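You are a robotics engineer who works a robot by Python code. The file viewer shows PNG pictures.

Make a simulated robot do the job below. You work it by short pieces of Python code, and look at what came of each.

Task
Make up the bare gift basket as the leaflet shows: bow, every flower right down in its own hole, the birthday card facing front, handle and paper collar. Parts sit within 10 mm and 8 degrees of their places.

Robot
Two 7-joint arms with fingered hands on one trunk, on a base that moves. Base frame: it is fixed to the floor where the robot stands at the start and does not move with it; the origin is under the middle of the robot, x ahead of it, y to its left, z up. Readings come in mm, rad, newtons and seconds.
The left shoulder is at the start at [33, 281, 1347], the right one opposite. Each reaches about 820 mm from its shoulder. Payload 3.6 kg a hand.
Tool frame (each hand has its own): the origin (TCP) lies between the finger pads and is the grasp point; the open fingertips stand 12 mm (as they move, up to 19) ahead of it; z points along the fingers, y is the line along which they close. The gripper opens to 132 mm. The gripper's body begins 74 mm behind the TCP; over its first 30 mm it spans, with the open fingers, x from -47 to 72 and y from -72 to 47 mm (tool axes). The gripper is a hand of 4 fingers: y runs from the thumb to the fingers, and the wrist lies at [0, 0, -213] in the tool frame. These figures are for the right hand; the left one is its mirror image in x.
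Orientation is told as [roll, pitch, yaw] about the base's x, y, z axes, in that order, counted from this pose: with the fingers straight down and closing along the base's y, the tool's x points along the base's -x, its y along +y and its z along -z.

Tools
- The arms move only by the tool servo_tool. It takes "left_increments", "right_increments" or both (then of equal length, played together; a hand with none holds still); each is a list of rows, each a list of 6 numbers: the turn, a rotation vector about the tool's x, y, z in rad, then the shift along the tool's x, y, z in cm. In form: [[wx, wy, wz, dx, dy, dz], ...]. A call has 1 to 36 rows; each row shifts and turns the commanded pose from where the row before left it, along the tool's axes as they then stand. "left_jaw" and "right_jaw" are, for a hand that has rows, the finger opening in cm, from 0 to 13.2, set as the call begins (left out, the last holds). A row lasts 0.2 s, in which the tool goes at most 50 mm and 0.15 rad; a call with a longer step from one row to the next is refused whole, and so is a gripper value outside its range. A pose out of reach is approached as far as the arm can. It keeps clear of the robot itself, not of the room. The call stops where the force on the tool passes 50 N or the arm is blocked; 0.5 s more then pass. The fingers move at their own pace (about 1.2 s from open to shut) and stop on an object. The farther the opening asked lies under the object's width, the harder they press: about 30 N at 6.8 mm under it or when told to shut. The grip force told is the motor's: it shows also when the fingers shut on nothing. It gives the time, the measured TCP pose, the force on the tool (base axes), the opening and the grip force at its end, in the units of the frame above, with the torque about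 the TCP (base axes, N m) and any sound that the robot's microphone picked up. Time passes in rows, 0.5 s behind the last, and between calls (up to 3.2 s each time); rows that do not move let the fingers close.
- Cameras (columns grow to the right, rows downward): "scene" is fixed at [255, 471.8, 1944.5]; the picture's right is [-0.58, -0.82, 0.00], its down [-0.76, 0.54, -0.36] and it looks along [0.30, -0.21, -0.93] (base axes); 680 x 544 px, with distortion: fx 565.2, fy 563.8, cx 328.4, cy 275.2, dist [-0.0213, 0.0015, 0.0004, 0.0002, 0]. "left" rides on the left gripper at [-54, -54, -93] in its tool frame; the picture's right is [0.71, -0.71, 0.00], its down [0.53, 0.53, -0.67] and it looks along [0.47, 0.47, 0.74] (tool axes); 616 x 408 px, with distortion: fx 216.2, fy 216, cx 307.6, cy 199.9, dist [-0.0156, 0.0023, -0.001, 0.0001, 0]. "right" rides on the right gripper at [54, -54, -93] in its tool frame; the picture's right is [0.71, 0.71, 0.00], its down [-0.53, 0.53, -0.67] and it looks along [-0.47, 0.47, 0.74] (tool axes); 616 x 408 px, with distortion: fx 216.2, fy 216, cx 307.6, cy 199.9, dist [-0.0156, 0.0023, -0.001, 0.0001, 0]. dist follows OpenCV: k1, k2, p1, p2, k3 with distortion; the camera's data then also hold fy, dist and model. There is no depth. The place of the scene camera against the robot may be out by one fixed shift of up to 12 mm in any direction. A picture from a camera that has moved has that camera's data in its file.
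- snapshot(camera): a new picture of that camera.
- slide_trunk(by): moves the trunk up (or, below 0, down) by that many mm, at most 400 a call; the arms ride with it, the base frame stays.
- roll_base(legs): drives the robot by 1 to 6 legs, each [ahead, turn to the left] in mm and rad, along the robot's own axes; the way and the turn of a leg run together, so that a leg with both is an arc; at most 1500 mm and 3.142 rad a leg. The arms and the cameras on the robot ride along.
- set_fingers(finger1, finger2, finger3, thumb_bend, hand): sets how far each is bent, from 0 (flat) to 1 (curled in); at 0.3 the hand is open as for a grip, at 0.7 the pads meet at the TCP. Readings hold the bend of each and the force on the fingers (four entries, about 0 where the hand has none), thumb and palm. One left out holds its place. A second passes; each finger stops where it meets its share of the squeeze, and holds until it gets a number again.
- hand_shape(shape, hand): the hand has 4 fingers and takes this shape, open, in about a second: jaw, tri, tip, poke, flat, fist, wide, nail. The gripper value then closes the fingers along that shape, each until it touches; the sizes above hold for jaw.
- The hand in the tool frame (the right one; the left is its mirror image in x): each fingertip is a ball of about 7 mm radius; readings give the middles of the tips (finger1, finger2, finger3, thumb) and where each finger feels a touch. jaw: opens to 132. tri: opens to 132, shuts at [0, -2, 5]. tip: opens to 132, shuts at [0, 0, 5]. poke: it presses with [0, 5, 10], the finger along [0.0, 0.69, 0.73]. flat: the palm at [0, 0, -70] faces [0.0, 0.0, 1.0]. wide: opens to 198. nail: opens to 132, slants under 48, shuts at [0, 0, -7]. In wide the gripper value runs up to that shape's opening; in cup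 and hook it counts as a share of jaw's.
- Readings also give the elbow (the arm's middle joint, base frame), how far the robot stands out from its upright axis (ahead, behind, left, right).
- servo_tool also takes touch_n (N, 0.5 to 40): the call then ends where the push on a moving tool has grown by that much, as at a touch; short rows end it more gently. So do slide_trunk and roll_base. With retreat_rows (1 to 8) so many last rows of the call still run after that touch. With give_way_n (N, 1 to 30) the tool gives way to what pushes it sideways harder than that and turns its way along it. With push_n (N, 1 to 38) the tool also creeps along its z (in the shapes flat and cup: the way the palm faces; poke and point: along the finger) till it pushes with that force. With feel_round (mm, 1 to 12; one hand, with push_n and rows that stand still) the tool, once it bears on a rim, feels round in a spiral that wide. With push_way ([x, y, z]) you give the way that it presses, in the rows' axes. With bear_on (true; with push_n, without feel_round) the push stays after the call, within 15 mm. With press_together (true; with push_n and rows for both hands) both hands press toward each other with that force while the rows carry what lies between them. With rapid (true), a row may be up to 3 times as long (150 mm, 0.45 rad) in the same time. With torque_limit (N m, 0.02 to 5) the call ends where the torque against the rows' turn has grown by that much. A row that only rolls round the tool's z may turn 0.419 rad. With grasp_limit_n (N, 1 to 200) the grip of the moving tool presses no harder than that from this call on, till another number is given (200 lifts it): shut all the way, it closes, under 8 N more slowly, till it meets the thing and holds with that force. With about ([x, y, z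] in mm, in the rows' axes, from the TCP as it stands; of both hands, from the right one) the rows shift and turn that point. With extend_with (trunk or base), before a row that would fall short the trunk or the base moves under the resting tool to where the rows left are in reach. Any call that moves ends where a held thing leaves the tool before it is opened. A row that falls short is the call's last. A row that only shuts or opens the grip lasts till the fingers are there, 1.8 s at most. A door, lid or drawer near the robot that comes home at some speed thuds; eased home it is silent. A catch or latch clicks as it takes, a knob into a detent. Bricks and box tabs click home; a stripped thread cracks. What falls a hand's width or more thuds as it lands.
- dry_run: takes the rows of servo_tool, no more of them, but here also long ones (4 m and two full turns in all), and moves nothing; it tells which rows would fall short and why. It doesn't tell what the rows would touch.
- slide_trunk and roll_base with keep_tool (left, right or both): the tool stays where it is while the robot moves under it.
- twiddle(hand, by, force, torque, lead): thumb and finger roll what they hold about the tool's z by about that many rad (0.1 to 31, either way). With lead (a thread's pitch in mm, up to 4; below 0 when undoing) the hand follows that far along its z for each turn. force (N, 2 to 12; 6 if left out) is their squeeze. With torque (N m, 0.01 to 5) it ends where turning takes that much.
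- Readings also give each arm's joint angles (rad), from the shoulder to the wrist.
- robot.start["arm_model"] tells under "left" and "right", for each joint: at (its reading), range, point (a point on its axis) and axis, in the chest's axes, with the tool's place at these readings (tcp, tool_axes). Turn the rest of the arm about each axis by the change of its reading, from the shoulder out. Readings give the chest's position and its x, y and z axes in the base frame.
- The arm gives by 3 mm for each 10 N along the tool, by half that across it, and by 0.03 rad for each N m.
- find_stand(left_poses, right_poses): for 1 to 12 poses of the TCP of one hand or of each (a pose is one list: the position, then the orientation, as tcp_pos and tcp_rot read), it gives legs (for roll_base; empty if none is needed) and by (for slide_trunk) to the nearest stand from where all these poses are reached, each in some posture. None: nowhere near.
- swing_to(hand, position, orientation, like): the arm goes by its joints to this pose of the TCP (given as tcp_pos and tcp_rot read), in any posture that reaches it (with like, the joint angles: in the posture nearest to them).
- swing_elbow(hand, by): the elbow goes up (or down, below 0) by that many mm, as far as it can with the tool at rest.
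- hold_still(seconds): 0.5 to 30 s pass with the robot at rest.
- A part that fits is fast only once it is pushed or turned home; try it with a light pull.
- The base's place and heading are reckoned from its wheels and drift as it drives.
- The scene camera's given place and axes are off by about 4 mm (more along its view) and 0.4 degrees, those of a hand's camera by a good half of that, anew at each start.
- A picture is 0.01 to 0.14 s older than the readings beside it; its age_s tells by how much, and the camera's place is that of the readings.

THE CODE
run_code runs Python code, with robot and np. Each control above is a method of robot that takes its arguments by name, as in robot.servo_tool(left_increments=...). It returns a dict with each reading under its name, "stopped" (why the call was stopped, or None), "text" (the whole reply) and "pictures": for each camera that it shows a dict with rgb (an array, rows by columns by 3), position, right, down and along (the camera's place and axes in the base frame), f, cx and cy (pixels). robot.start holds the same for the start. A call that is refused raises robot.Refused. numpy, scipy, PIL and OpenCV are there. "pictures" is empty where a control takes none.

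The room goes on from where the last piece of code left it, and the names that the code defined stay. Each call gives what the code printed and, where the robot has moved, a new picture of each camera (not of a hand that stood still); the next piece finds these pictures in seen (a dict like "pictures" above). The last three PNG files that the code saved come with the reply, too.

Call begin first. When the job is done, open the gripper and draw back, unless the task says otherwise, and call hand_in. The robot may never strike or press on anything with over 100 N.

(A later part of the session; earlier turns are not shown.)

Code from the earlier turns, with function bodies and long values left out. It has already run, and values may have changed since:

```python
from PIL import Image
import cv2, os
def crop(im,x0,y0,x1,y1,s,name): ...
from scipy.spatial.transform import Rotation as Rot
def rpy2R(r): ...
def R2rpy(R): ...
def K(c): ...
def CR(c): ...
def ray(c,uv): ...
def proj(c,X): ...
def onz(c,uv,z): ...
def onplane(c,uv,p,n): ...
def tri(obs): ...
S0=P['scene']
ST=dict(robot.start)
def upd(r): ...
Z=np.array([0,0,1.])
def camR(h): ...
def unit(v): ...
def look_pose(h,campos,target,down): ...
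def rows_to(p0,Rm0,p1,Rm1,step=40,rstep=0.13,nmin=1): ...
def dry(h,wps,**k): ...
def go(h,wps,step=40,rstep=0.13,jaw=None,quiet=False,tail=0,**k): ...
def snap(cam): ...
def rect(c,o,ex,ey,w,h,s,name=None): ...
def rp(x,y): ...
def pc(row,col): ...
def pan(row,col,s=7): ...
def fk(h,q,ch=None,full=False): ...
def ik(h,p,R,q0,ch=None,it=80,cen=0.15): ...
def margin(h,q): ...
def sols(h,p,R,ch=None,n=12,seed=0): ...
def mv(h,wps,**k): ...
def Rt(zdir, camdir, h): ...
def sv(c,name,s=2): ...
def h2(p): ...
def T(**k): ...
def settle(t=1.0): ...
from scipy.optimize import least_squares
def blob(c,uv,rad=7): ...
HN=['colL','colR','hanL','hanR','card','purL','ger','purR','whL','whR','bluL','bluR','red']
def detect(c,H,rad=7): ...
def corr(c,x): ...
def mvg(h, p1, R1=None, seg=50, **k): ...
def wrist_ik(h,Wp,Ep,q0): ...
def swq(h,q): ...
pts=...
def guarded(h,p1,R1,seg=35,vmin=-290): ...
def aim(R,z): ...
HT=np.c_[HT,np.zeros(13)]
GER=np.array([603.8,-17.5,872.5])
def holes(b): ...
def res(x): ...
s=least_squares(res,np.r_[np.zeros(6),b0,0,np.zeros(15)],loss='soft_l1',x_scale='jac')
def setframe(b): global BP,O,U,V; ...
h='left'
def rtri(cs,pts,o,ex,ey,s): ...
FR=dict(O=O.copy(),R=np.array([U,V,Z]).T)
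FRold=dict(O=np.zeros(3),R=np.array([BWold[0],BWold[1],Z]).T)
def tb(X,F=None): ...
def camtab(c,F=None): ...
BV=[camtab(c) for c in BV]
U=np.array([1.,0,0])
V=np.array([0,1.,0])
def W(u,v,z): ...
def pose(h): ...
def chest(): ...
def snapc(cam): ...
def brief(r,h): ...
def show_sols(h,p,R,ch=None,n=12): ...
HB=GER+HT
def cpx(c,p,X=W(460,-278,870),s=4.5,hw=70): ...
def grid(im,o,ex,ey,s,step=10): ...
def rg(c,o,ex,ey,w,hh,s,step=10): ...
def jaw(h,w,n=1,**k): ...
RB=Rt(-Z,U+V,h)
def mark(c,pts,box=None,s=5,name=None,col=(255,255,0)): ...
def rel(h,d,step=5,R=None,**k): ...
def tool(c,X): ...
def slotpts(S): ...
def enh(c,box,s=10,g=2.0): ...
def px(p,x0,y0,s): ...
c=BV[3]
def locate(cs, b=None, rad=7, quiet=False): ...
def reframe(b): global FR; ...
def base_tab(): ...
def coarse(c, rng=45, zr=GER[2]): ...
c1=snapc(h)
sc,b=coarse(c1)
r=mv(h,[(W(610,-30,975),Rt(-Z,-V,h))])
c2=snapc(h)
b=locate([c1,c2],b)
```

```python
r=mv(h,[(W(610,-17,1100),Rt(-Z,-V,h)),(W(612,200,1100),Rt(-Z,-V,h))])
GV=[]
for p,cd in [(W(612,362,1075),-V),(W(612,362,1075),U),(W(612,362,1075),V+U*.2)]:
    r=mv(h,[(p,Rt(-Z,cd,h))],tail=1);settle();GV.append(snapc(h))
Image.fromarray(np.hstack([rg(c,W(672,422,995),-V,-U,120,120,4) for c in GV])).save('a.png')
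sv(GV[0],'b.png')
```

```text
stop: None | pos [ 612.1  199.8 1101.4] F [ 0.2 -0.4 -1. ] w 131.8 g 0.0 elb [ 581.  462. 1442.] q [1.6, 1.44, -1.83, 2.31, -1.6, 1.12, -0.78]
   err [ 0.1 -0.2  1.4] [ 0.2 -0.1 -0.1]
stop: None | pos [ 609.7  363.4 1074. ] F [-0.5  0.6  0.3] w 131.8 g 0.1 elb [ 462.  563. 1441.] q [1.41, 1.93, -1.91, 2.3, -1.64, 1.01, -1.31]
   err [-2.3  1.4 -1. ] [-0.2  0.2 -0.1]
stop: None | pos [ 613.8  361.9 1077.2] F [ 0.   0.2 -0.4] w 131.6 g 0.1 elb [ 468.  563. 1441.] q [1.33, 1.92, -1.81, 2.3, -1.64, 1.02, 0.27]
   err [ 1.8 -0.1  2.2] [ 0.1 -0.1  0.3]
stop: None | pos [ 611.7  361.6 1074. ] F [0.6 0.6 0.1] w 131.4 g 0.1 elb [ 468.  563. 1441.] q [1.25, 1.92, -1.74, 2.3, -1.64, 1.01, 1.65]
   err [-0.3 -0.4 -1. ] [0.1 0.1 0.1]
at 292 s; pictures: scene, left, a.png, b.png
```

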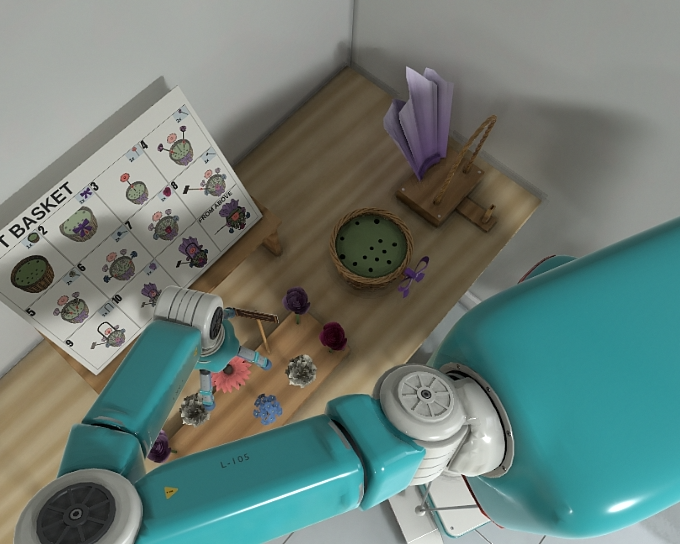

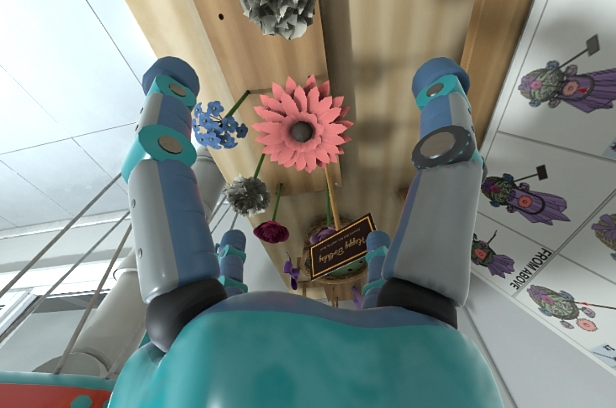

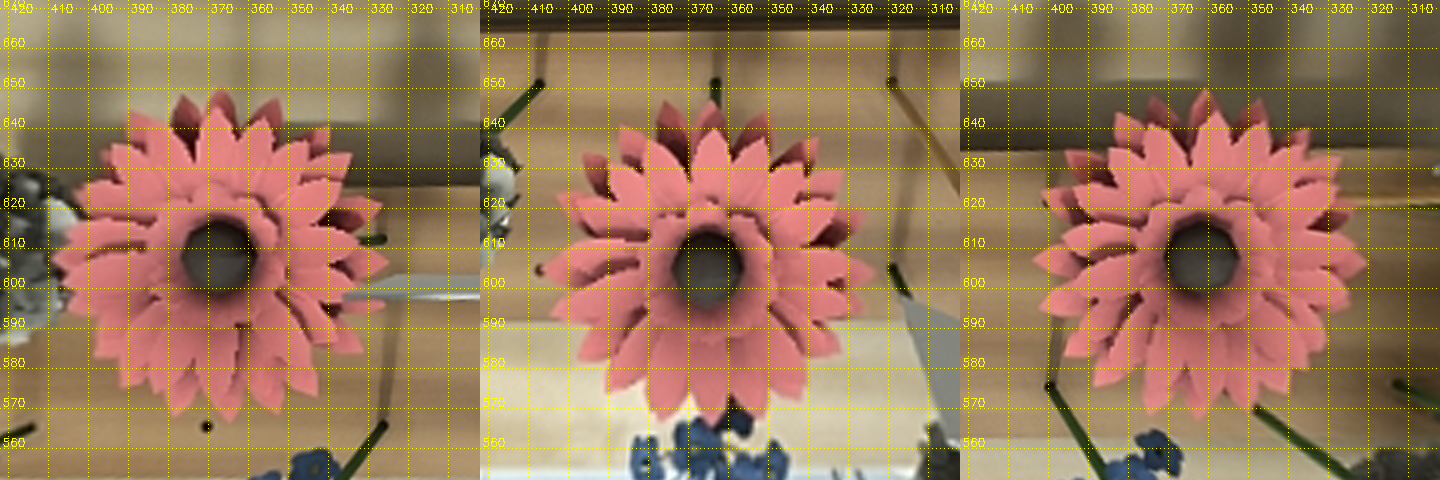

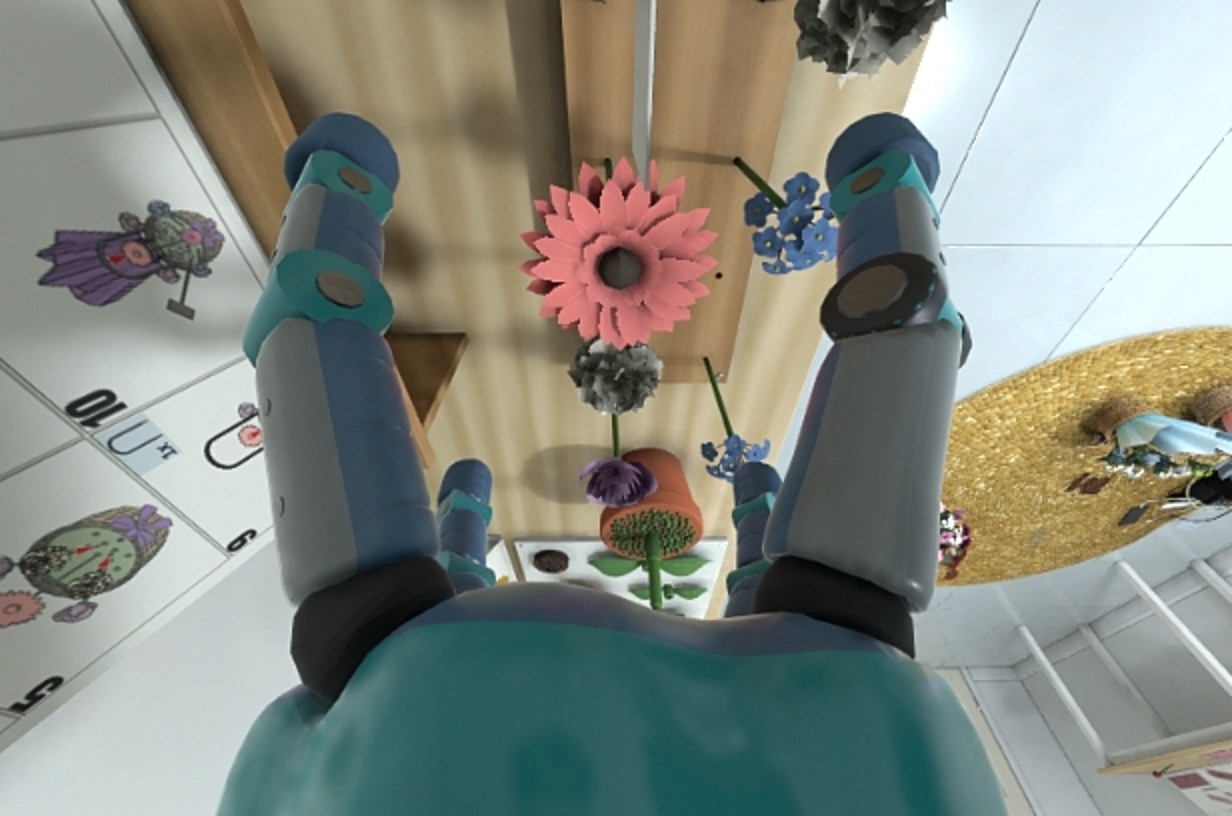

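```python
r=rel(h,[0,0,45],step=20);settle();GV.append(snapc(h))
r=mv(h,[(W(540,330,1125),Rt(-Z,V-U*.6,h))]);settle();GV.append(snapc(h))
Sx=snap('scene')
# scene camera in the table frame
S_=camtab(S0,FRold)
pts=list(HB);obs=[blob(S0,p,3) for p in np.array([(160,942),(235,865),(160,1033),(331,857),(224,1069),(274,1036),(307,991),(350,954),(334,1046),(371,1007),(303,1099),(421,972),(394,1059)])/5+[310-.4,50-.4]]
pts+=[W(525.3,448.4,832.5),W(617.3,192.8,832.5),W(617.3,277.5,832.5),W(617.3,534.3,832.5),W(579.5,-214,832.5),W(579.5,-326.5,832.5)]
obs+=[px(p,120,270,4) for p in[(485,719),(710,213),(598,333),(226,727)]]+[px(p,310,50,5) for p in[(633,762),(781,605)]]
ok=[i for i,o in enumerate(obs) if o is not None]
f=lambda x: np.r_[np.concatenate([(proj(corr(S_,x),pts[i])[0]-obs[i])/(0.3 if i<13 else 1) for i in ok]),x[:3]/20,x[3:]/0.02]
s=least_squares(f,np.zeros(6),loss='soft_l1',x_scale='jac');SC=corr(S_,s.x);print(s.x[:3],np.degrees(s.x[3:]),SC['position'],s.fun[-18:-6])
def scene():
    d=dict(SC);d['rgb']=robot.snapshot(camera='scene')['pictures']['scene']['rgb'];return d
Sx=scene();crop(Sx['rgb'],200,280,320,380,7,'a.png')
Image.fromarray(np.hstack([enh(GV[2],(280,180,420,310),5,1.3),enh(GV[3],(280,150,420,280),5,1.3)])).save('b.png');sv(GV[4],'c.png')
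```

```text
stop: None | pos [ 611.8  361.7 1120.5] F [-0.9 -0.  -0.3] w 131.4 g 0.1 elb [ 444.  568. 1455.] q [1.32, 2.0, -1.65, 2.33, -1.52, 1.14, 1.59]
   err [0.5 0.3 1.3] [-0.1  0.1  0. ]
Traceback (most recent call last):
  File "code51", line 3, in <module>
    r=mv(h,[(W(540,330,1125),Rt(-Z,V-U*.6,h))]);settle();GV.append(snapc(h))
  File "code13", line 36, in mv
    raise RuntimeError(t.split('\n')[0])
RuntimeError: left hand would fall short: row 3 (row 3: joint 3, 4 at its end (1 is at the shoulder); short by 20.0 mm and 0.192 rad; another posture of the arm reaches the last pose; with extend_with the robot looks for a place from which the rows are in reach)
at 295 s; pictures: scene, left
```

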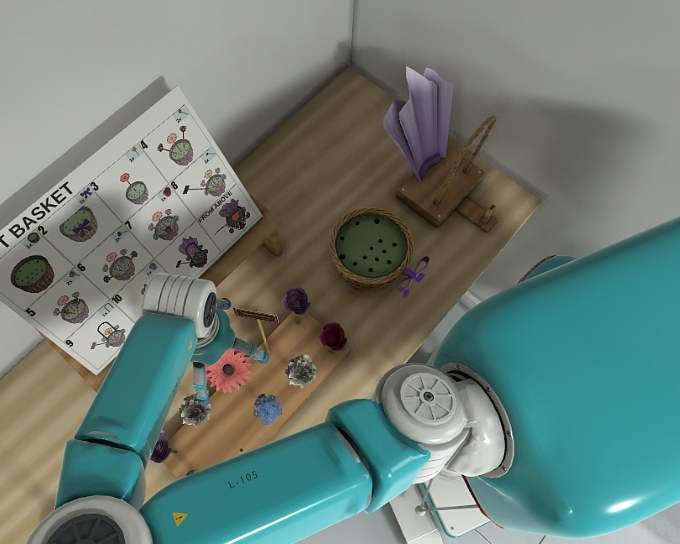

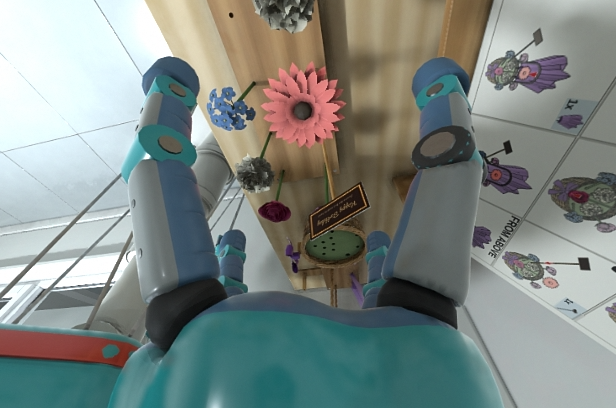

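```python
r=upd(robot.slide_trunk(by=50));print(r['stopped'],pose(h)[0],r['trunk travel left (down, up)'])
S_=camtab(S0,FRold)
pts=list(HB);obs=[blob(S0,p,3) for p in np.array([(160,942),(235,865),(160,1033),(331,857),(224,1069),(274,1036),(307,991),(350,954),(334,1046),(371,1007),(303,1099),(421,972),(394,1059)])/5+[310-.4,50-.4]]
pts+=[W(525.3,448.4,832.5),W(617.3,192.8,832.5),W(617.3,277.5,832.5),W(617.3,534.3,832.5),W(579.5,-214,832.5),W(579.5,-326.5,832.5)]
obs+=[px(p,120,270,4) for p in[(485,719),(710,213),(598,333),(226,727)]]+[px(p,310,50,5) for p in[(633,762),(781,605)]]
ok=[i for i,o in enumerate(obs) if o is not None]
f=lambda x: np.r_[np.concatenate([(proj(corr(S_,x),pts[i])[0]-obs[i])/(0.3 if i<13 else 1) for i in ok]),x[:3]/20,x[3:]/0.02]
s=least_squares(f,np.zeros(6),loss='soft_l1',x_scale='jac');SC=corr(S_,s.x);print(s.x[:3],np.degrees(s.x[3:]),SC['position'],s.fun[-18:-6])
def scene():
    d=dict(SC);d['rgb']=robot.snapshot(camera='scene')['pictures']['scene']['rgb'];return d
Sx=scene();crop(Sx['rgb'],200,280,320,380,7,'a.png')
Image.fromarray(np.hstack([enh(GV[2],(280,180,420,310),5,1.3),enh(GV[3],(280,150,420,280),5,1.3)])).save('b.png')
```

```text
None [ 611.1  362.7 1169. ] [-671.0, 5.0]
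[12.6 23.  -3.3] [ 1.  -0.5 -0.3] [ 332.3  409.1 1939.3] [ 1.1 -0.3  1.4 -1.4  0.7 -1.3 -0.7 -0.9 -1.4  0.4 -1.  -0.3]
at 296 s; pictures: scene, right, left, a.png, b.png
```

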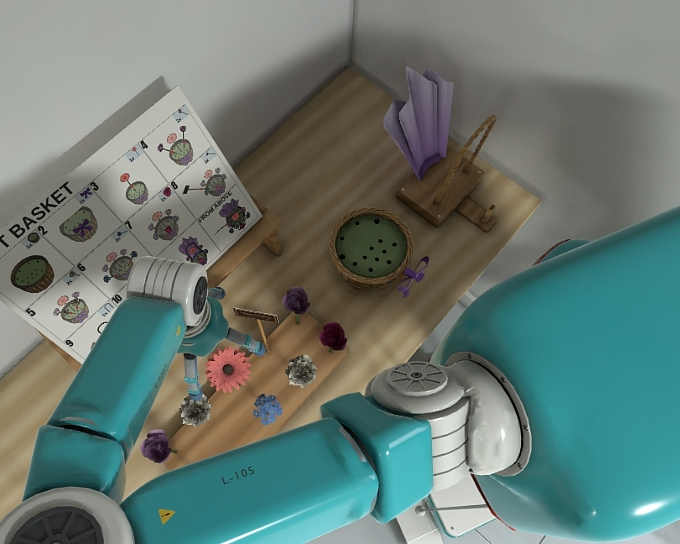

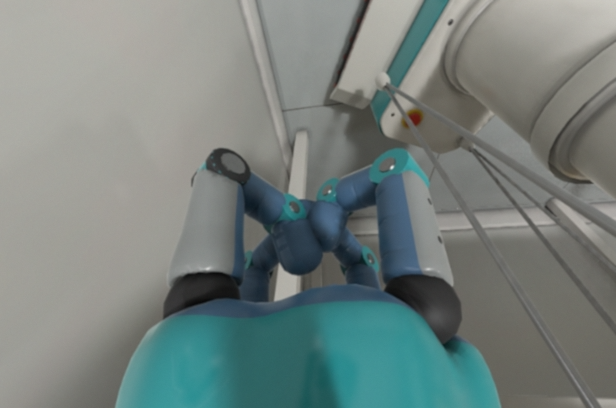

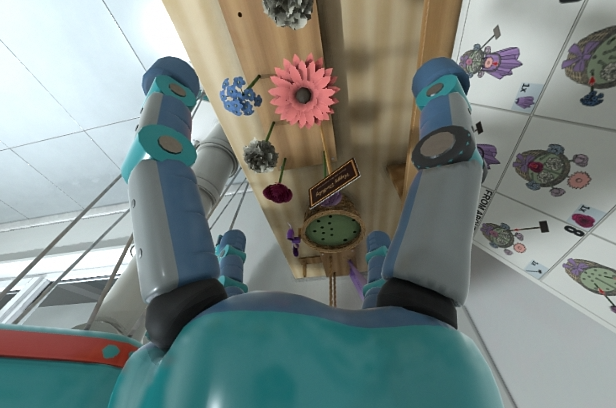

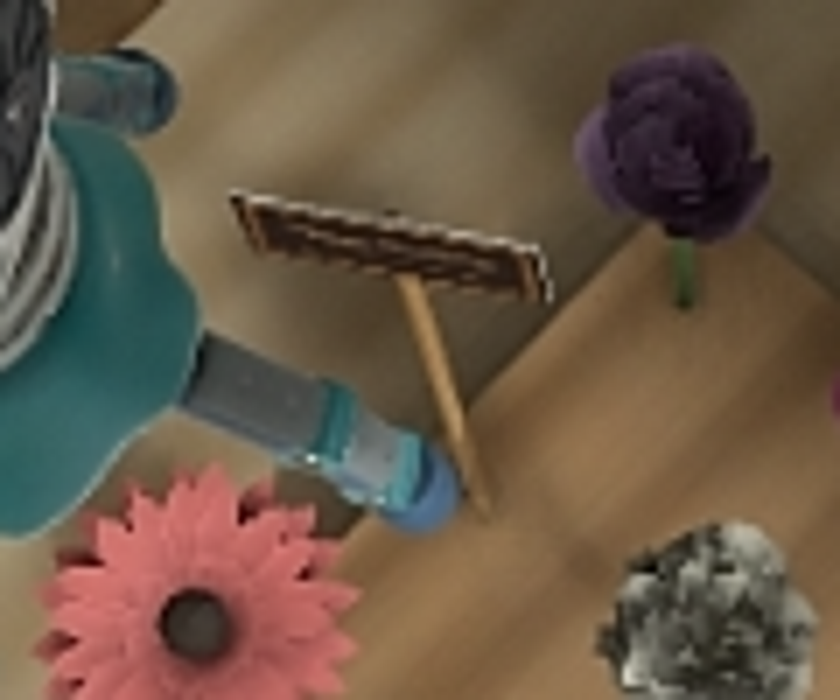

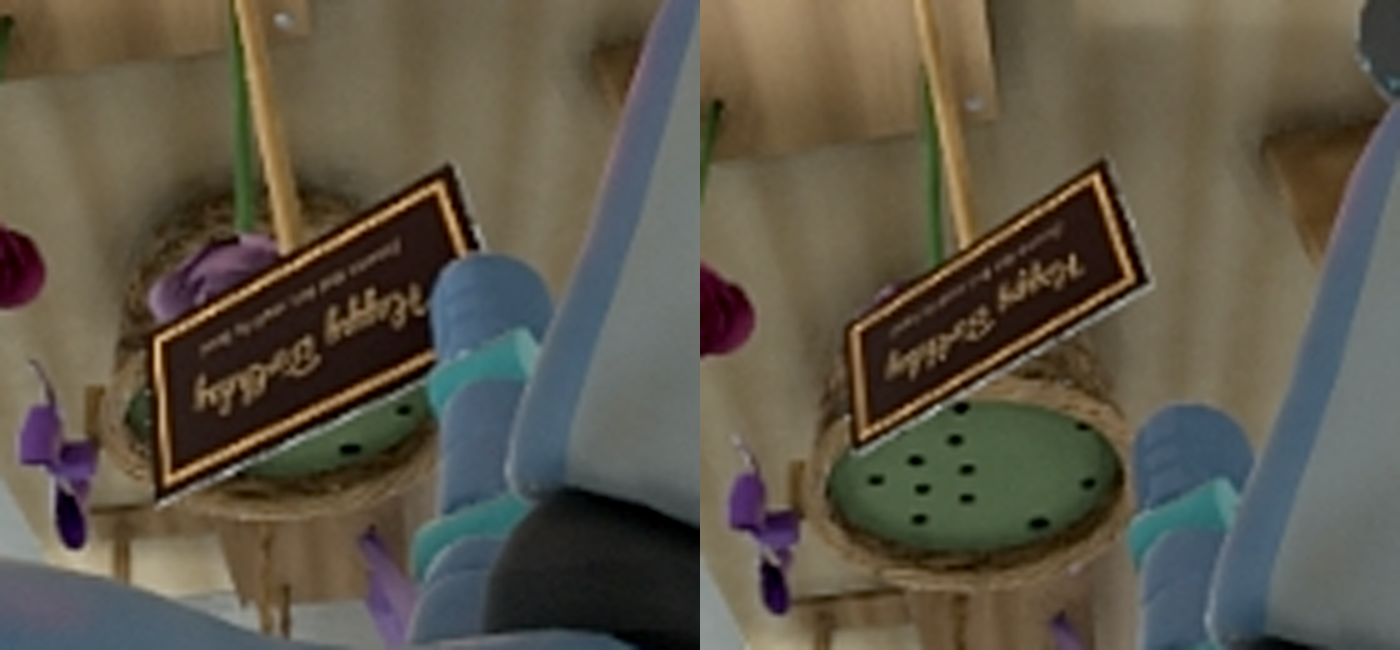

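```python
a=lambda p:(GV[2],px(p,280,180,5));b=lambda p:(GV[3],px((p[0]-700,p[1]),280,150,5));s_=lambda p:(Sx,px(p,200,280,7))
CC=dict(TL=tri([b((1153,283)),s_((230,191))]),TR=tri([a((157,506)),b((853,455)),s_((541,247))]),BL=tri([a((452,163)),b((1106,159)),s_((255,254))]),BR=tri([a((151,334)),b((846,325)),s_((551,301))]))
for k,v in CC.items(): print(k,v)
print('ger centre',rtri(GV[:3],[(219,257),(227,268),(241,258)],W(672,422,995),-V,-U,4))
print('ger rim',rtri(GV[:3],[(229,421),(232,426),(238,418)],W(672,422,995),-V,-U,4),rtri(GV[:3],[(221,90),(232,100),(246,89)],W(672,422,995),-V,-U,4))
print('foot',onz(GV[1],proj(GV[1],W(672-82/4,422-236/4,995))[0],832.5))
```

```text
TL (array([ 655. ,  292. , 1068.6]), array([0.8, 0.8]))
TR (array([ 592.5,  252.9, 1068.2]), array([1.8, 0.7, 2.1]))
BL (array([ 653.6,  294. , 1032.1]), array([1.5, 1. , 1.9]))
BR (array([ 591.9,  254.7, 1031.1]), array([1.9, 0.7, 1.8]))
ger centre (array([ 608. ,  364.7, 1001.1]), array([0.3, 0.4, 0.3]))
ger rim (array([567.8, 363.7, 997.8]), array([0.4, 0.4, 0.6])) (array([ 648.5,  363.7, 1001.7]), array([0.5, 0.2, 0.5]))
foot [616.6 364.3 832.5]
at 296 s; pictures: none, as the robot has not moved
```

```python
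hd=W(608,364.2,1001);dd=unit(hd-W(616.6,364.3,832.5))
RG=Rt(-dd,U,h)
r=mv(h,[(hd+dd*110,RG)],jaw=10.2)
r=mv(h,[(hd+dd*45,RG)],step=15);settle(0.5)
r=mv(h,[(hd+dd*2,RG)],step=5,touch_n=3);settle(0.5);c1=snapc(h)
r=jaw(h,6.0,8,grasp_limit_n=5);brief(r,h);print(r['left_fingertips'],r['left_finger forces'],r.get('left_touch'))
c2=snapc(h)
Image.fromarray(np.hstack([enh(c,(180,70,440,300),3,1.1) for c in (c1,c2)])).save('a.png')
```

```text
stop: None | pos [ 601.9  363.3 1110.6] F [0.2 1.  0.3] w 97.8 g 0.0 elb [ 462.  561. 1491.] q [0.62, 1.93, -1.15, 2.36, -1.74, 0.95, 0.37]
   err [-0.5 -0.8 -0.3] [ 0.1 -0.1 -0.3]
stop: None | pos [ 606.   363.9 1046.2] F [-0.6 -0.2 -0.8] w 97.8 g 0.1 elb [ 488.  559. 1446.] q [0.53, 1.77, -1.2, 2.24, -1.92, 0.89, 0.44]
   err [ 0.3 -0.2  0.2] [-0.1  0.2  0.5]
stop: None | pos [ 608.6  363.8 1002. ] F [ 0.1 -0.4 -0.1] w 97.8 g 0.1 elb [ 501.  556. 1408.] q [0.48, 1.65, -1.23, 2.16, -2.04, 0.86, 0.48]
   err [ 0.7 -0.4 -1. ] [ 0.2  0.  -0.1]
stop: None | pos [ 608.8  363.8 1002.3] F [ 0.3 -0.2 -0.2] w 61.9 g 4.7 elb [ 501.  556. 1408.] q [0.48, 1.65, -1.23, 2.16, -2.04, 0.86, 0.48]
[[-34.8, 1.0, 5.4], [-0.7, 35.6, 5.2], [36.4, 0.3, 5.0], [0.7, -38.7, 5.0]] [3.1, 3.0, 3.2, 0.0, 3.7, 0.1] [[-33.9, 0.0, -0.5], [-1.3, 35.1, -1.0], [35.2, -0.9, -0.5], [0.7, -34.9, -0.1]]
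at 306 s; pictures: scene, left, a.png
```

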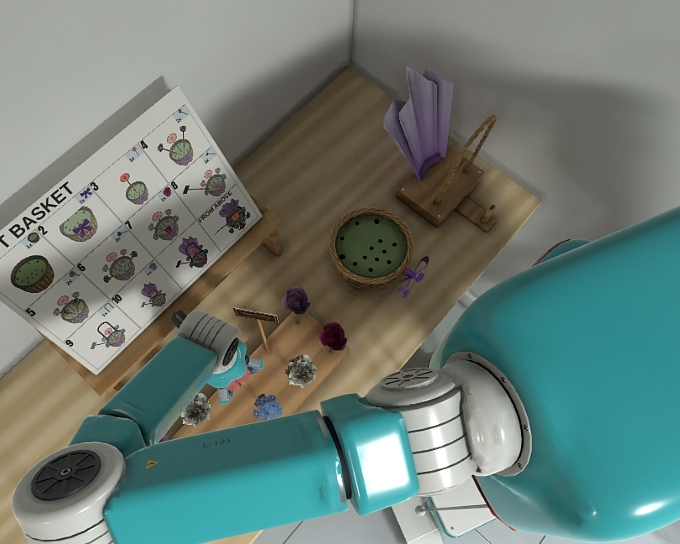

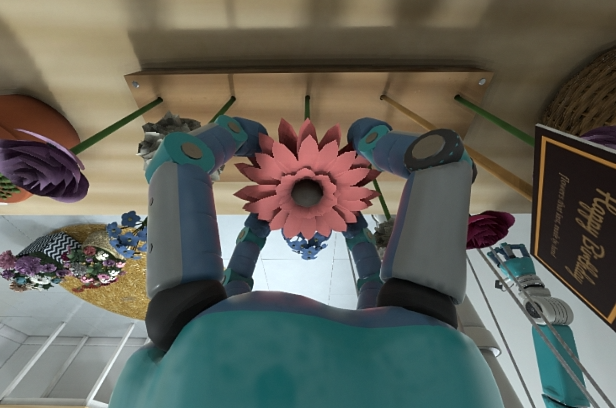

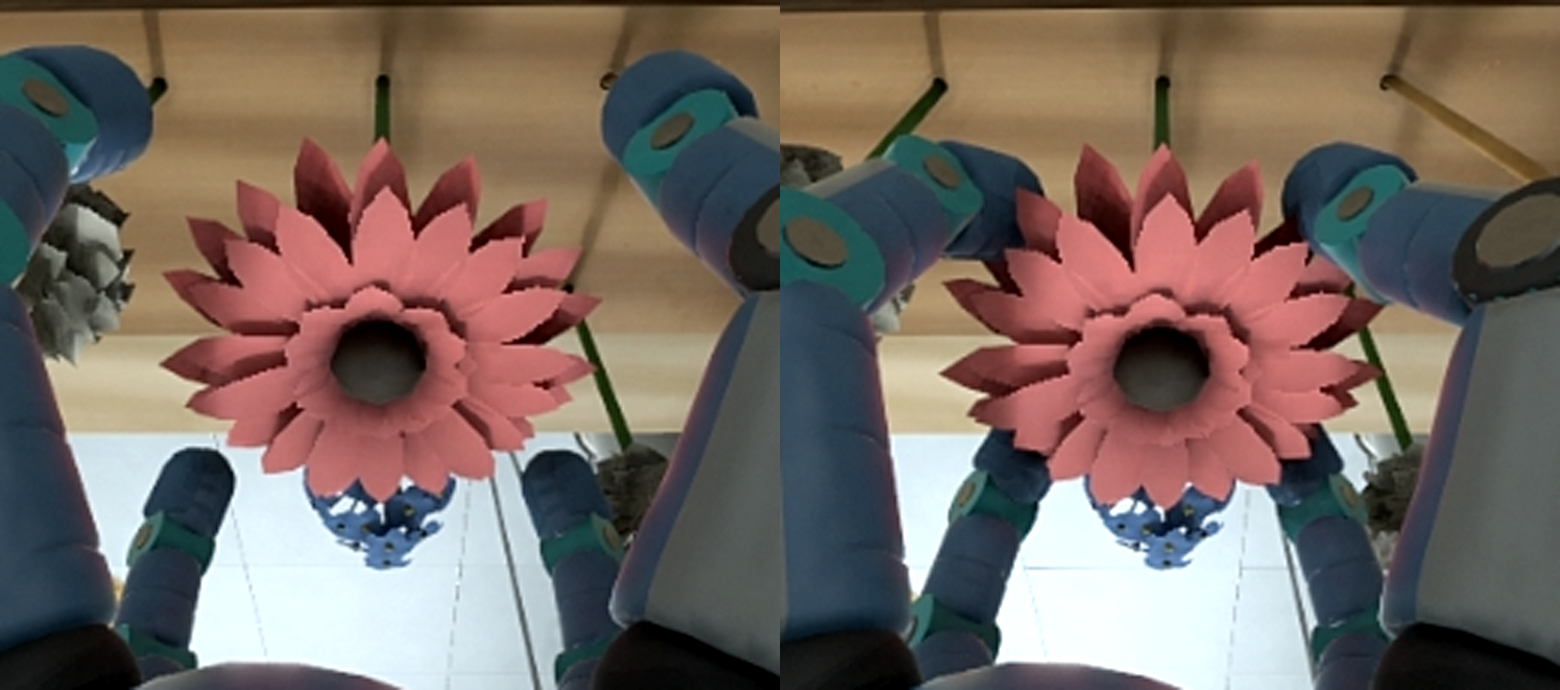

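```python
def gr(r): print(' w',r['left_width'],'tips',r['left_fingertips'],'\n F',r['left_finger forces'],'touch',r.get('left_touch'))
r=jaw(h,8.6,3)
r=mv(h,[(hd+dd*10.5,RG)],step=5);settle(0.5)
r=jaw(h,6.0,8,grasp_limit_n=5);brief(r,h);gr(r)
c2=snapc(h)
Image.fromarray(enh(c2,(180,70,440,300),4,1.1)).save('a.png')
```

```text
stop: None | pos [ 607.4  363.9 1011.9] F [ 0.3 -0.8  0.1] w 84.4 g 0.1 elb [ 497.  558. 1418.] q [0.48, 1.68, -1.23, 2.18, -2.02, 0.87, 0.48]
   err [-0.1 -0.3  0.4] [ 0.1 -0.1 -0.1]
stop: None | pos [ 607.4  364.  1011.7] F [ 0.8 -0.6 -0.4] w 66.8 g 5.2 elb [ 494.  556. 1418.] q [0.48, 1.68, -1.23, 2.18, -2.02, 0.87, 0.48]
 w 66.8 tips [[-39.4, 0.6, 4.5], [-0.3, 38.7, 5.3], [39.3, -0.3, 4.7], [0.3, -39.1, 4.2]] 
 F [4.1, 4.0, 3.8, 0.0, 3.9, 0.0] touch [[-35.8, 0.3, 5.2], [-1.0, 34.7, 4.5], [34.8, -1.2, 5.3], [2.1, -34.8, 4.3]]
at 312 s; pictures: scene, left, a.png
```

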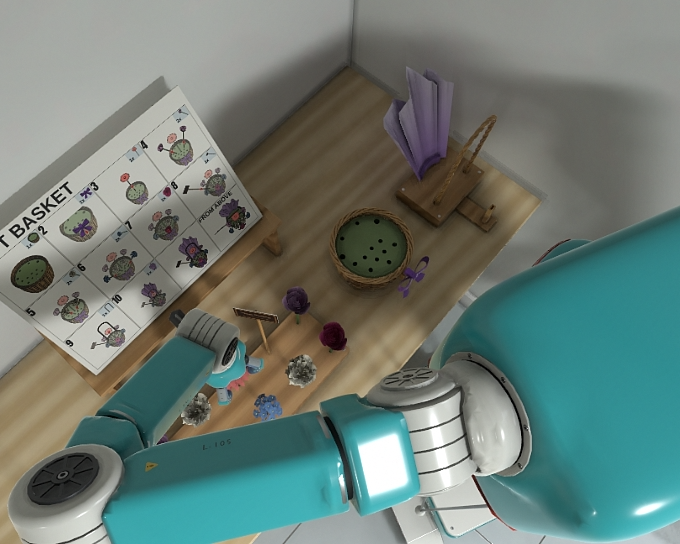

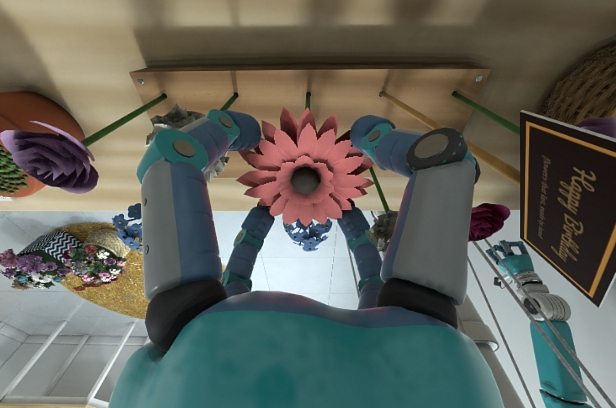

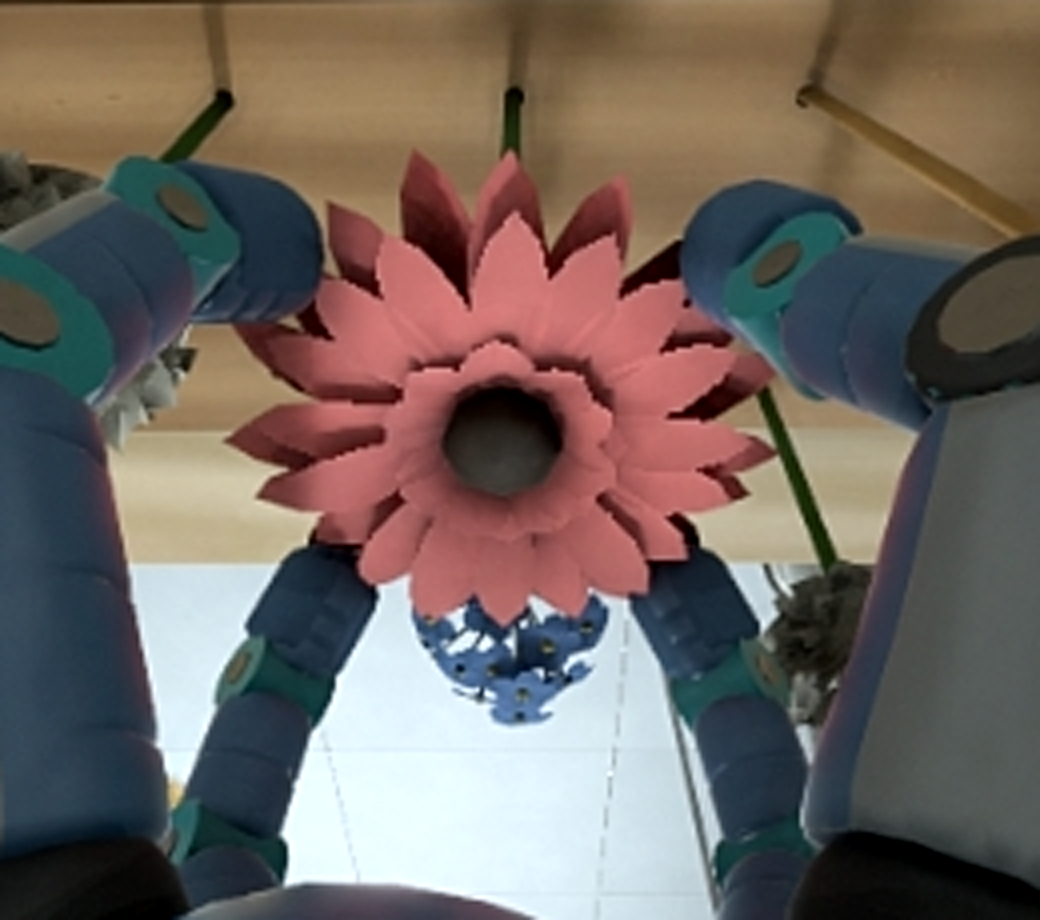

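```python
r=jaw(h,5.5,4,grasp_limit_n=10);gr(r)
PG=pose(h)[0];LF=[snapc(h)]
for d in (15,15,10,10,20):
    r=rel(h,dd*d,step=5,tail=1);LF.append(snapc(h))
    if r['stopped'] or np.linalg.norm(r['left_wrist_force'])>8: break
gr(r)
Image.fromarray(np.hstack([enh(c,(288,60,328,130),6,1.3) for c in LF])).save('a.png')
```

```text
w 65.4 tips [[-39.4, 0.6, 4.5], [-0.3, 38.7, 5.3], [39.3, -0.3, 4.7], [0.6, -39.5, 4.6]] 
 F [8.3, 7.9, 7.8, 0.1, 8.4, 0.0] touch [[-34.7, 1.0, 5.1], [-1.1, 34.8, 5.0], [35.3, -1.2, 4.6], [1.1, -35.4, 4.9]]
stop: None | pos [ 605.5  365.1 1024.2] F [ 0.3  0.5 -0.6] w 65.4 g 9.8 elb [ 491.  558. 1426.] q [0.49, 1.71, -1.21, 2.22, -1.99, 0.88, 0.47]
   err [-1.3  1.1 -2.4] [ 0.1 -0.1  0. ]
stop: None | pos [ 604.8  365.3 1040.7] F [-0.3 -0.1 -1.1] w 65.4 g 9.8 elb [ 489.  560. 1440.] q [0.5, 1.75, -1.2, 2.24, -1.95, 0.89, 0.45]
   err [0.1 0.2 1.5] [-0.   0.  -0.1]
stop: None | pos [ 604.9  365.  1049.3] F [ 0.3 -0.3  0.4] w 65.4 g 10.3 elb [ 484.  562. 1447.] q [0.51, 1.78, -1.18, 2.26, -1.92, 0.89, 0.44]
   err [ 0.5 -0.3 -1.4] [-0.1  0.   0.1]
stop: None | pos [ 604.6  364.6 1060.7] F [-0.1  0.7  0.3] w 65.4 g 10.1 elb [ 481.  564. 1454.] q [0.52, 1.81, -1.17, 2.28, -1.89, 0.9, 0.43]
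   err [ 0.2 -0.3  1.4] [0. 0. 0.]
stop: None | pos [ 603.2  365.7 1080. ] F [-0.2  0.1 -0.7] w 65.4 g 10.1 elb [ 478.  563. 1471.] q [0.55, 1.86, -1.15, 2.31, -1.83, 0.92, 0.41]
   err [-0.4  1.1 -0.7] [ 0.2 -0.1  0. ]
 w 65.4 tips [[-39.4, 0.6, 4.5], [-0.3, 38.7, 5.3], [39.3, -0.3, 4.7], [0.6, -39.5, 4.6]] 
 F [8.5, 8.4, 7.9, 0.1, 8.4, 0.1] touch [[-34.6, 1.2, 5.2], [-0.9, 35.0, 4.5], [35.2, -0.3, 5.2], [1.3, -35.3, 5.2]]
at 320 s; pictures: scene, left, a.png
```

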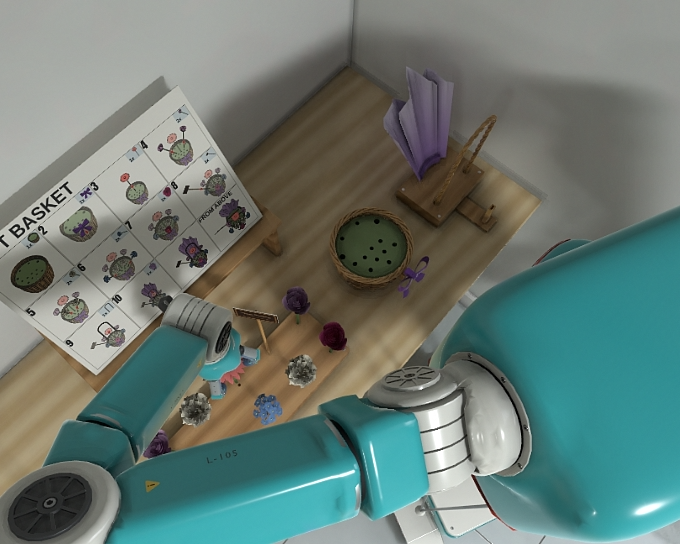

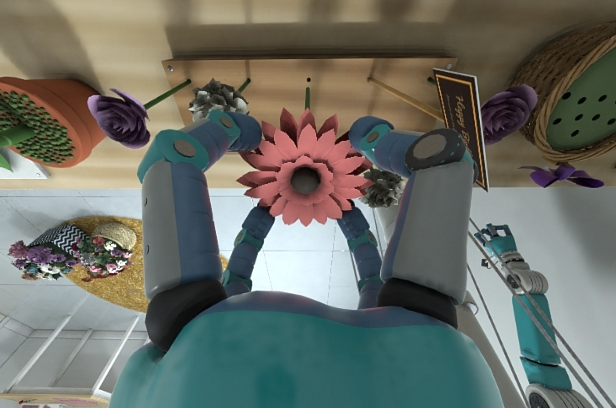

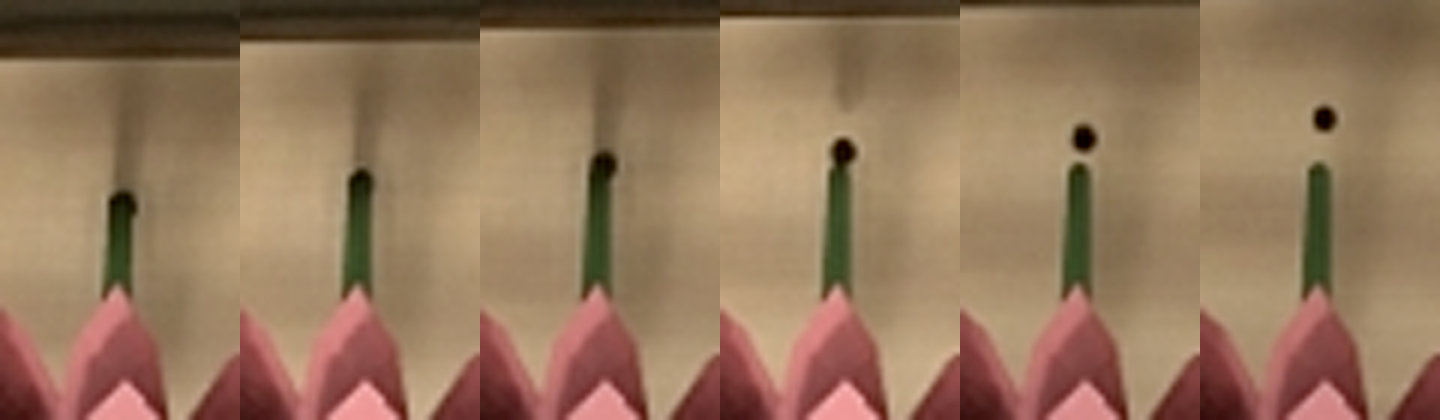

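```python
def tip_on_axis(c,uv):
    o,d=ray(c,uv);o=tool(c,o);d=d@c['tR'];n=unit([1,1,0]);return o+d*(-(o@n))/(d@n)
def tip_at_z(c,uv,z):
    o,d=ray(c,uv);o=tool(c,o);d=d@c['tR'];return o+d*(z-o[2])/d[2]
tpx=px((119,174),288,60,6);print(tpx,tip_on_axis(LF[-1],tpx))
for c,p in zip(LF,[(122,204),(121,183),(123,164),(123,152),(124,138),(125,119)]):
    print(tool(c,onz(c,px(p,288,60,6),832.5)))
RV=Rt(-Z,U,h)
r=mv(h,[(W(603,365,1125),None),(W(695,365,1125),RV),(W(695,150,1125),RV),(W(604,-17.5,1125),RV),(W(604,-17.5,872.5+207+18),RV)],step=25);settle()
c=snapc(h);b=locate([c],rad=4)
_=mark(c,HB,box=(250,40,370,140),s=8,name='a.png')
```

```text
(307.4166666666667, 88.58333333333333) [  0.3  -0.3 196. ]
[  0.3  -0.4 179.3]
[  1.3  -1.3 192. ]
[  1.2  -0.7 208.4]
[  0.9  -0.5 217.1]
[  0.8  -0.9 228.5]
[  2.3  -0.2 247.8]
stop: None | pos [ 604.8  -17.2 1101.1] F [ 0.2  1.2 -1. ] w 65.8 g 10.5 elb [ 631.  271. 1320.] q [1.14, 0.64, -1.17, 1.78, -1.85, 1.58, 0.96]
   err [0.8 0.3 3.6] [-0.6  0.3 -0.1]
basket off [-0.4  0.  -2.5] yaw 0.03 [12] med 0.06
at 327 s; pictures: scene, left, a.png
```

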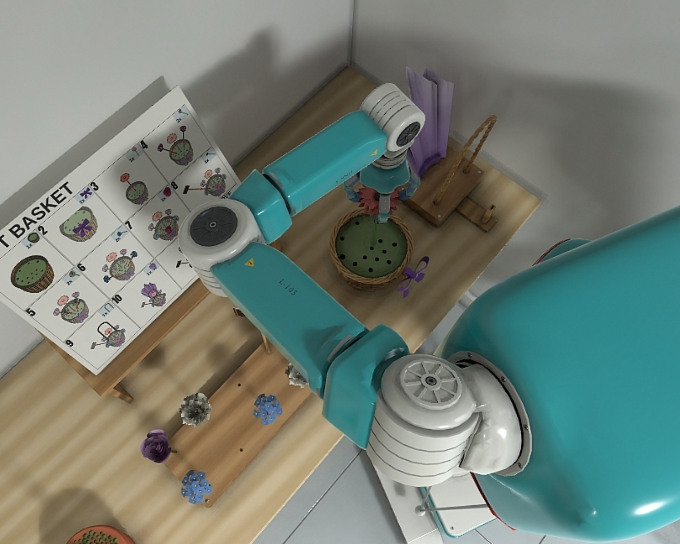

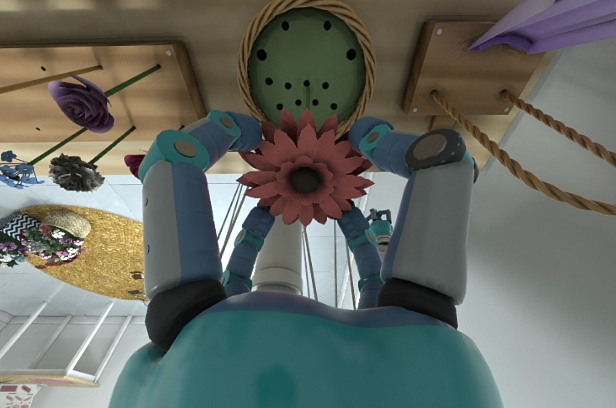

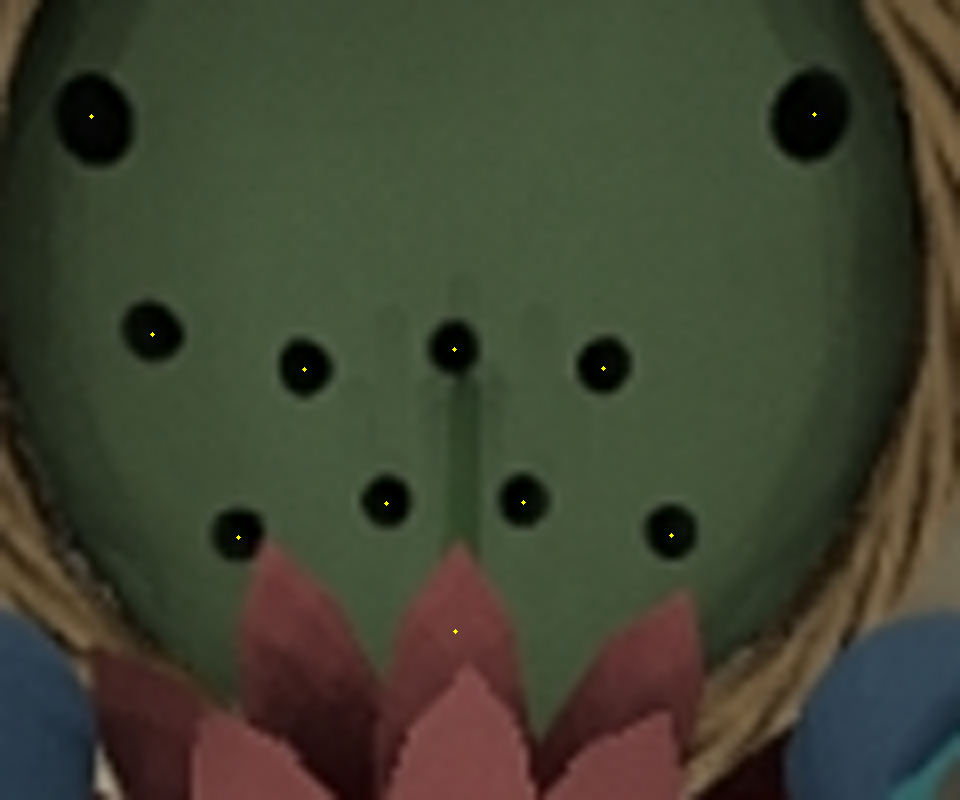

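```python
FOC=GER-Z*58
DH={n:unit(HB[j]-FOC) for j,n in enumerate(HN)}
for n in('colL','colR','hanL','hanR'): DH[n]=Z.copy()
def align(n,tip,gap,iters=3,rad=4,tol=0.7,use=None):
    j=HN.index(n);d=DH[n]
    for i in range(iters+1):
        settle(0.5);c=snapc(h);b=locate([c],rad=rad)
        Hh=holes(b)[j];T_=c['tp']+c['tR']@tip;e=Hh+d*gap-T_;lat=e-d*(e@d)
        print('  lateral',lat,'gap %.1f'%((T_-Hh)@d))
        if (np.linalg.norm(lat)<tol and abs(e@d)<2.5) or i==iters: break
        rel(h,e,step=4,quiet=True)
    return c,b
TIP=np.array([1.0,-0.4,202])
c,b=align('ger',TIP,7)
p_=pose(h)[0]
r=rel(h,-Z*16,step=2,touch_n=2.5);c2=snapc(h)
Image.fromarray(np.hstack([enh(k,(278,60,338,120),9,1.8) for k in (c,c2)])).save('a.png')
```

```text
basket off [-0.4 -0.  -2.7] yaw 0.02 [12] med 0.08
  lateral [-0.   2.4  0. ] gap 29.5
basket off [ 1.1 -1.5 -2. ] yaw 0.07 [12] med 0.14
  lateral [ 0.6 -0.8  0. ] gap 4.8
basket off [-0.1 -0.5 -1.3] yaw 0.15 [12] med 0.11
  lateral [-1.4  1.8  0. ] gap 7.4
basket off [ 1.6 -1.4 -1.8] yaw -0.06 [12] med 0.10
  lateral [0.7 0.2 0. ] gap 7.2
stop: None | pos [ 604.3  -15.3 1063.4] F [ 1.1 -0.   0.3] w 65.8 g 10.3 elb [ 621.  276. 1299.] q [1.09, 0.62, -1.22, 1.75, -1.92, 1.52, 0.94]
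   err [-2.   0.8 -0.5] [-0.1 -0.1  0. ]
at 334 s; pictures: scene, left, a.png
```

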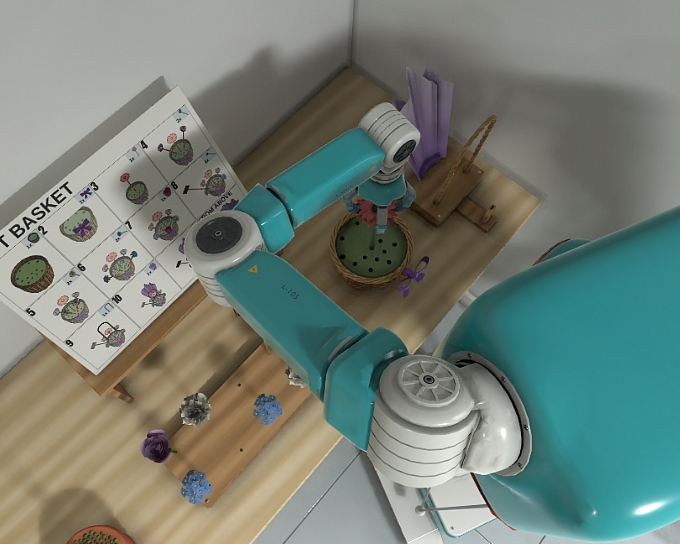

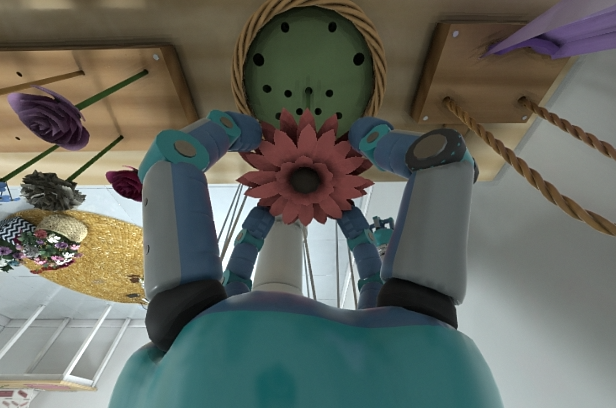

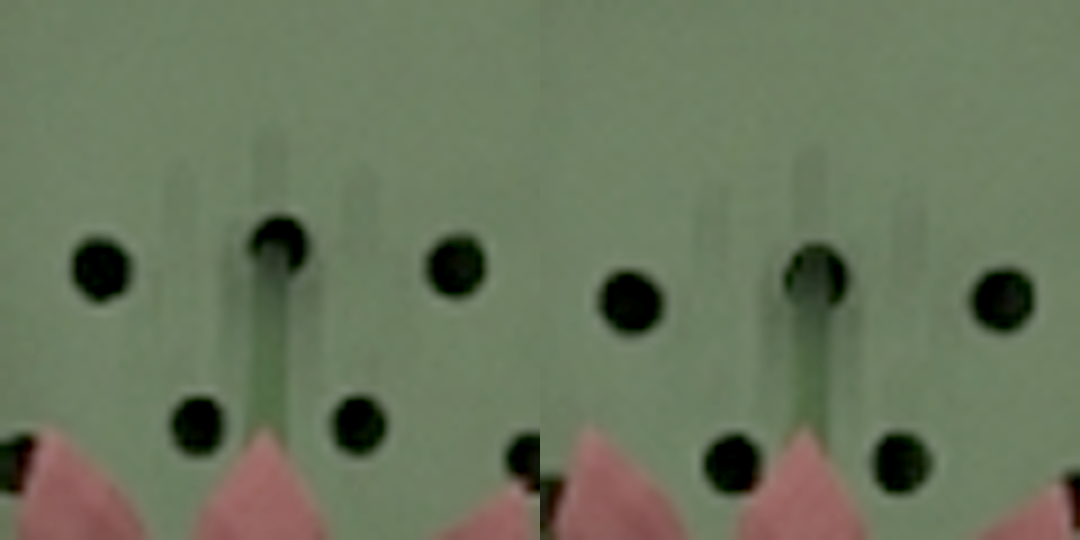

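```python
def depth(n,tip,rad=4):
    j=HN.index(n);c=snapc(h);b=locate([c],rad=rad,quiet=True);T_=c['tp']+c['tR']@tip;e=T_-holes(b)[j]
    print('  depth %.1f'%-(e@DH[n]),'lat',e-DH[n]*(e@DH[n]),'basket',b[:3]-GER);return c
r=rel(h,-Z*40,step=2.5,touch_n=4);c=depth('ger',TIP);gr(r)
```

```text
stop: stopped in row 9 (left hand): the force on the tool changed by as much as was asked; the commanded pose now lies on the row's line, as far along as the tool got | pos [ 604.3  -14.6 1049.2] F [ 0.6 -0.1  1.2] w 65.6 g 10.3 elb [ 621.  275. 1295.] q [1.07, 0.61, -1.23, 1.72, -1.94, 1.49, 0.93]
   err [ 0.   0.7 25.8] [0. 0. 0.]
  depth 25.7 lat [-1.1  1.   0. ] basket [ 0.4 -1.4  0.4]
 w 65.6 tips [[-40.6, 0.0, 5.5], [-0.3, 38.7, 5.3], [38.6, 0.4, 5.5], [0.6, -39.5, 4.6]] 
 F [8.8, 8.8, 9.1, 0.0, 8.7, 0.0] touch [[-36.1, 0.5, 4.9], [-1.2, 35.0, 5.1], [33.5, -0.6, 5.4], [0.8, -35.1, 4.4]]
at 336 s; pictures: scene, left
```

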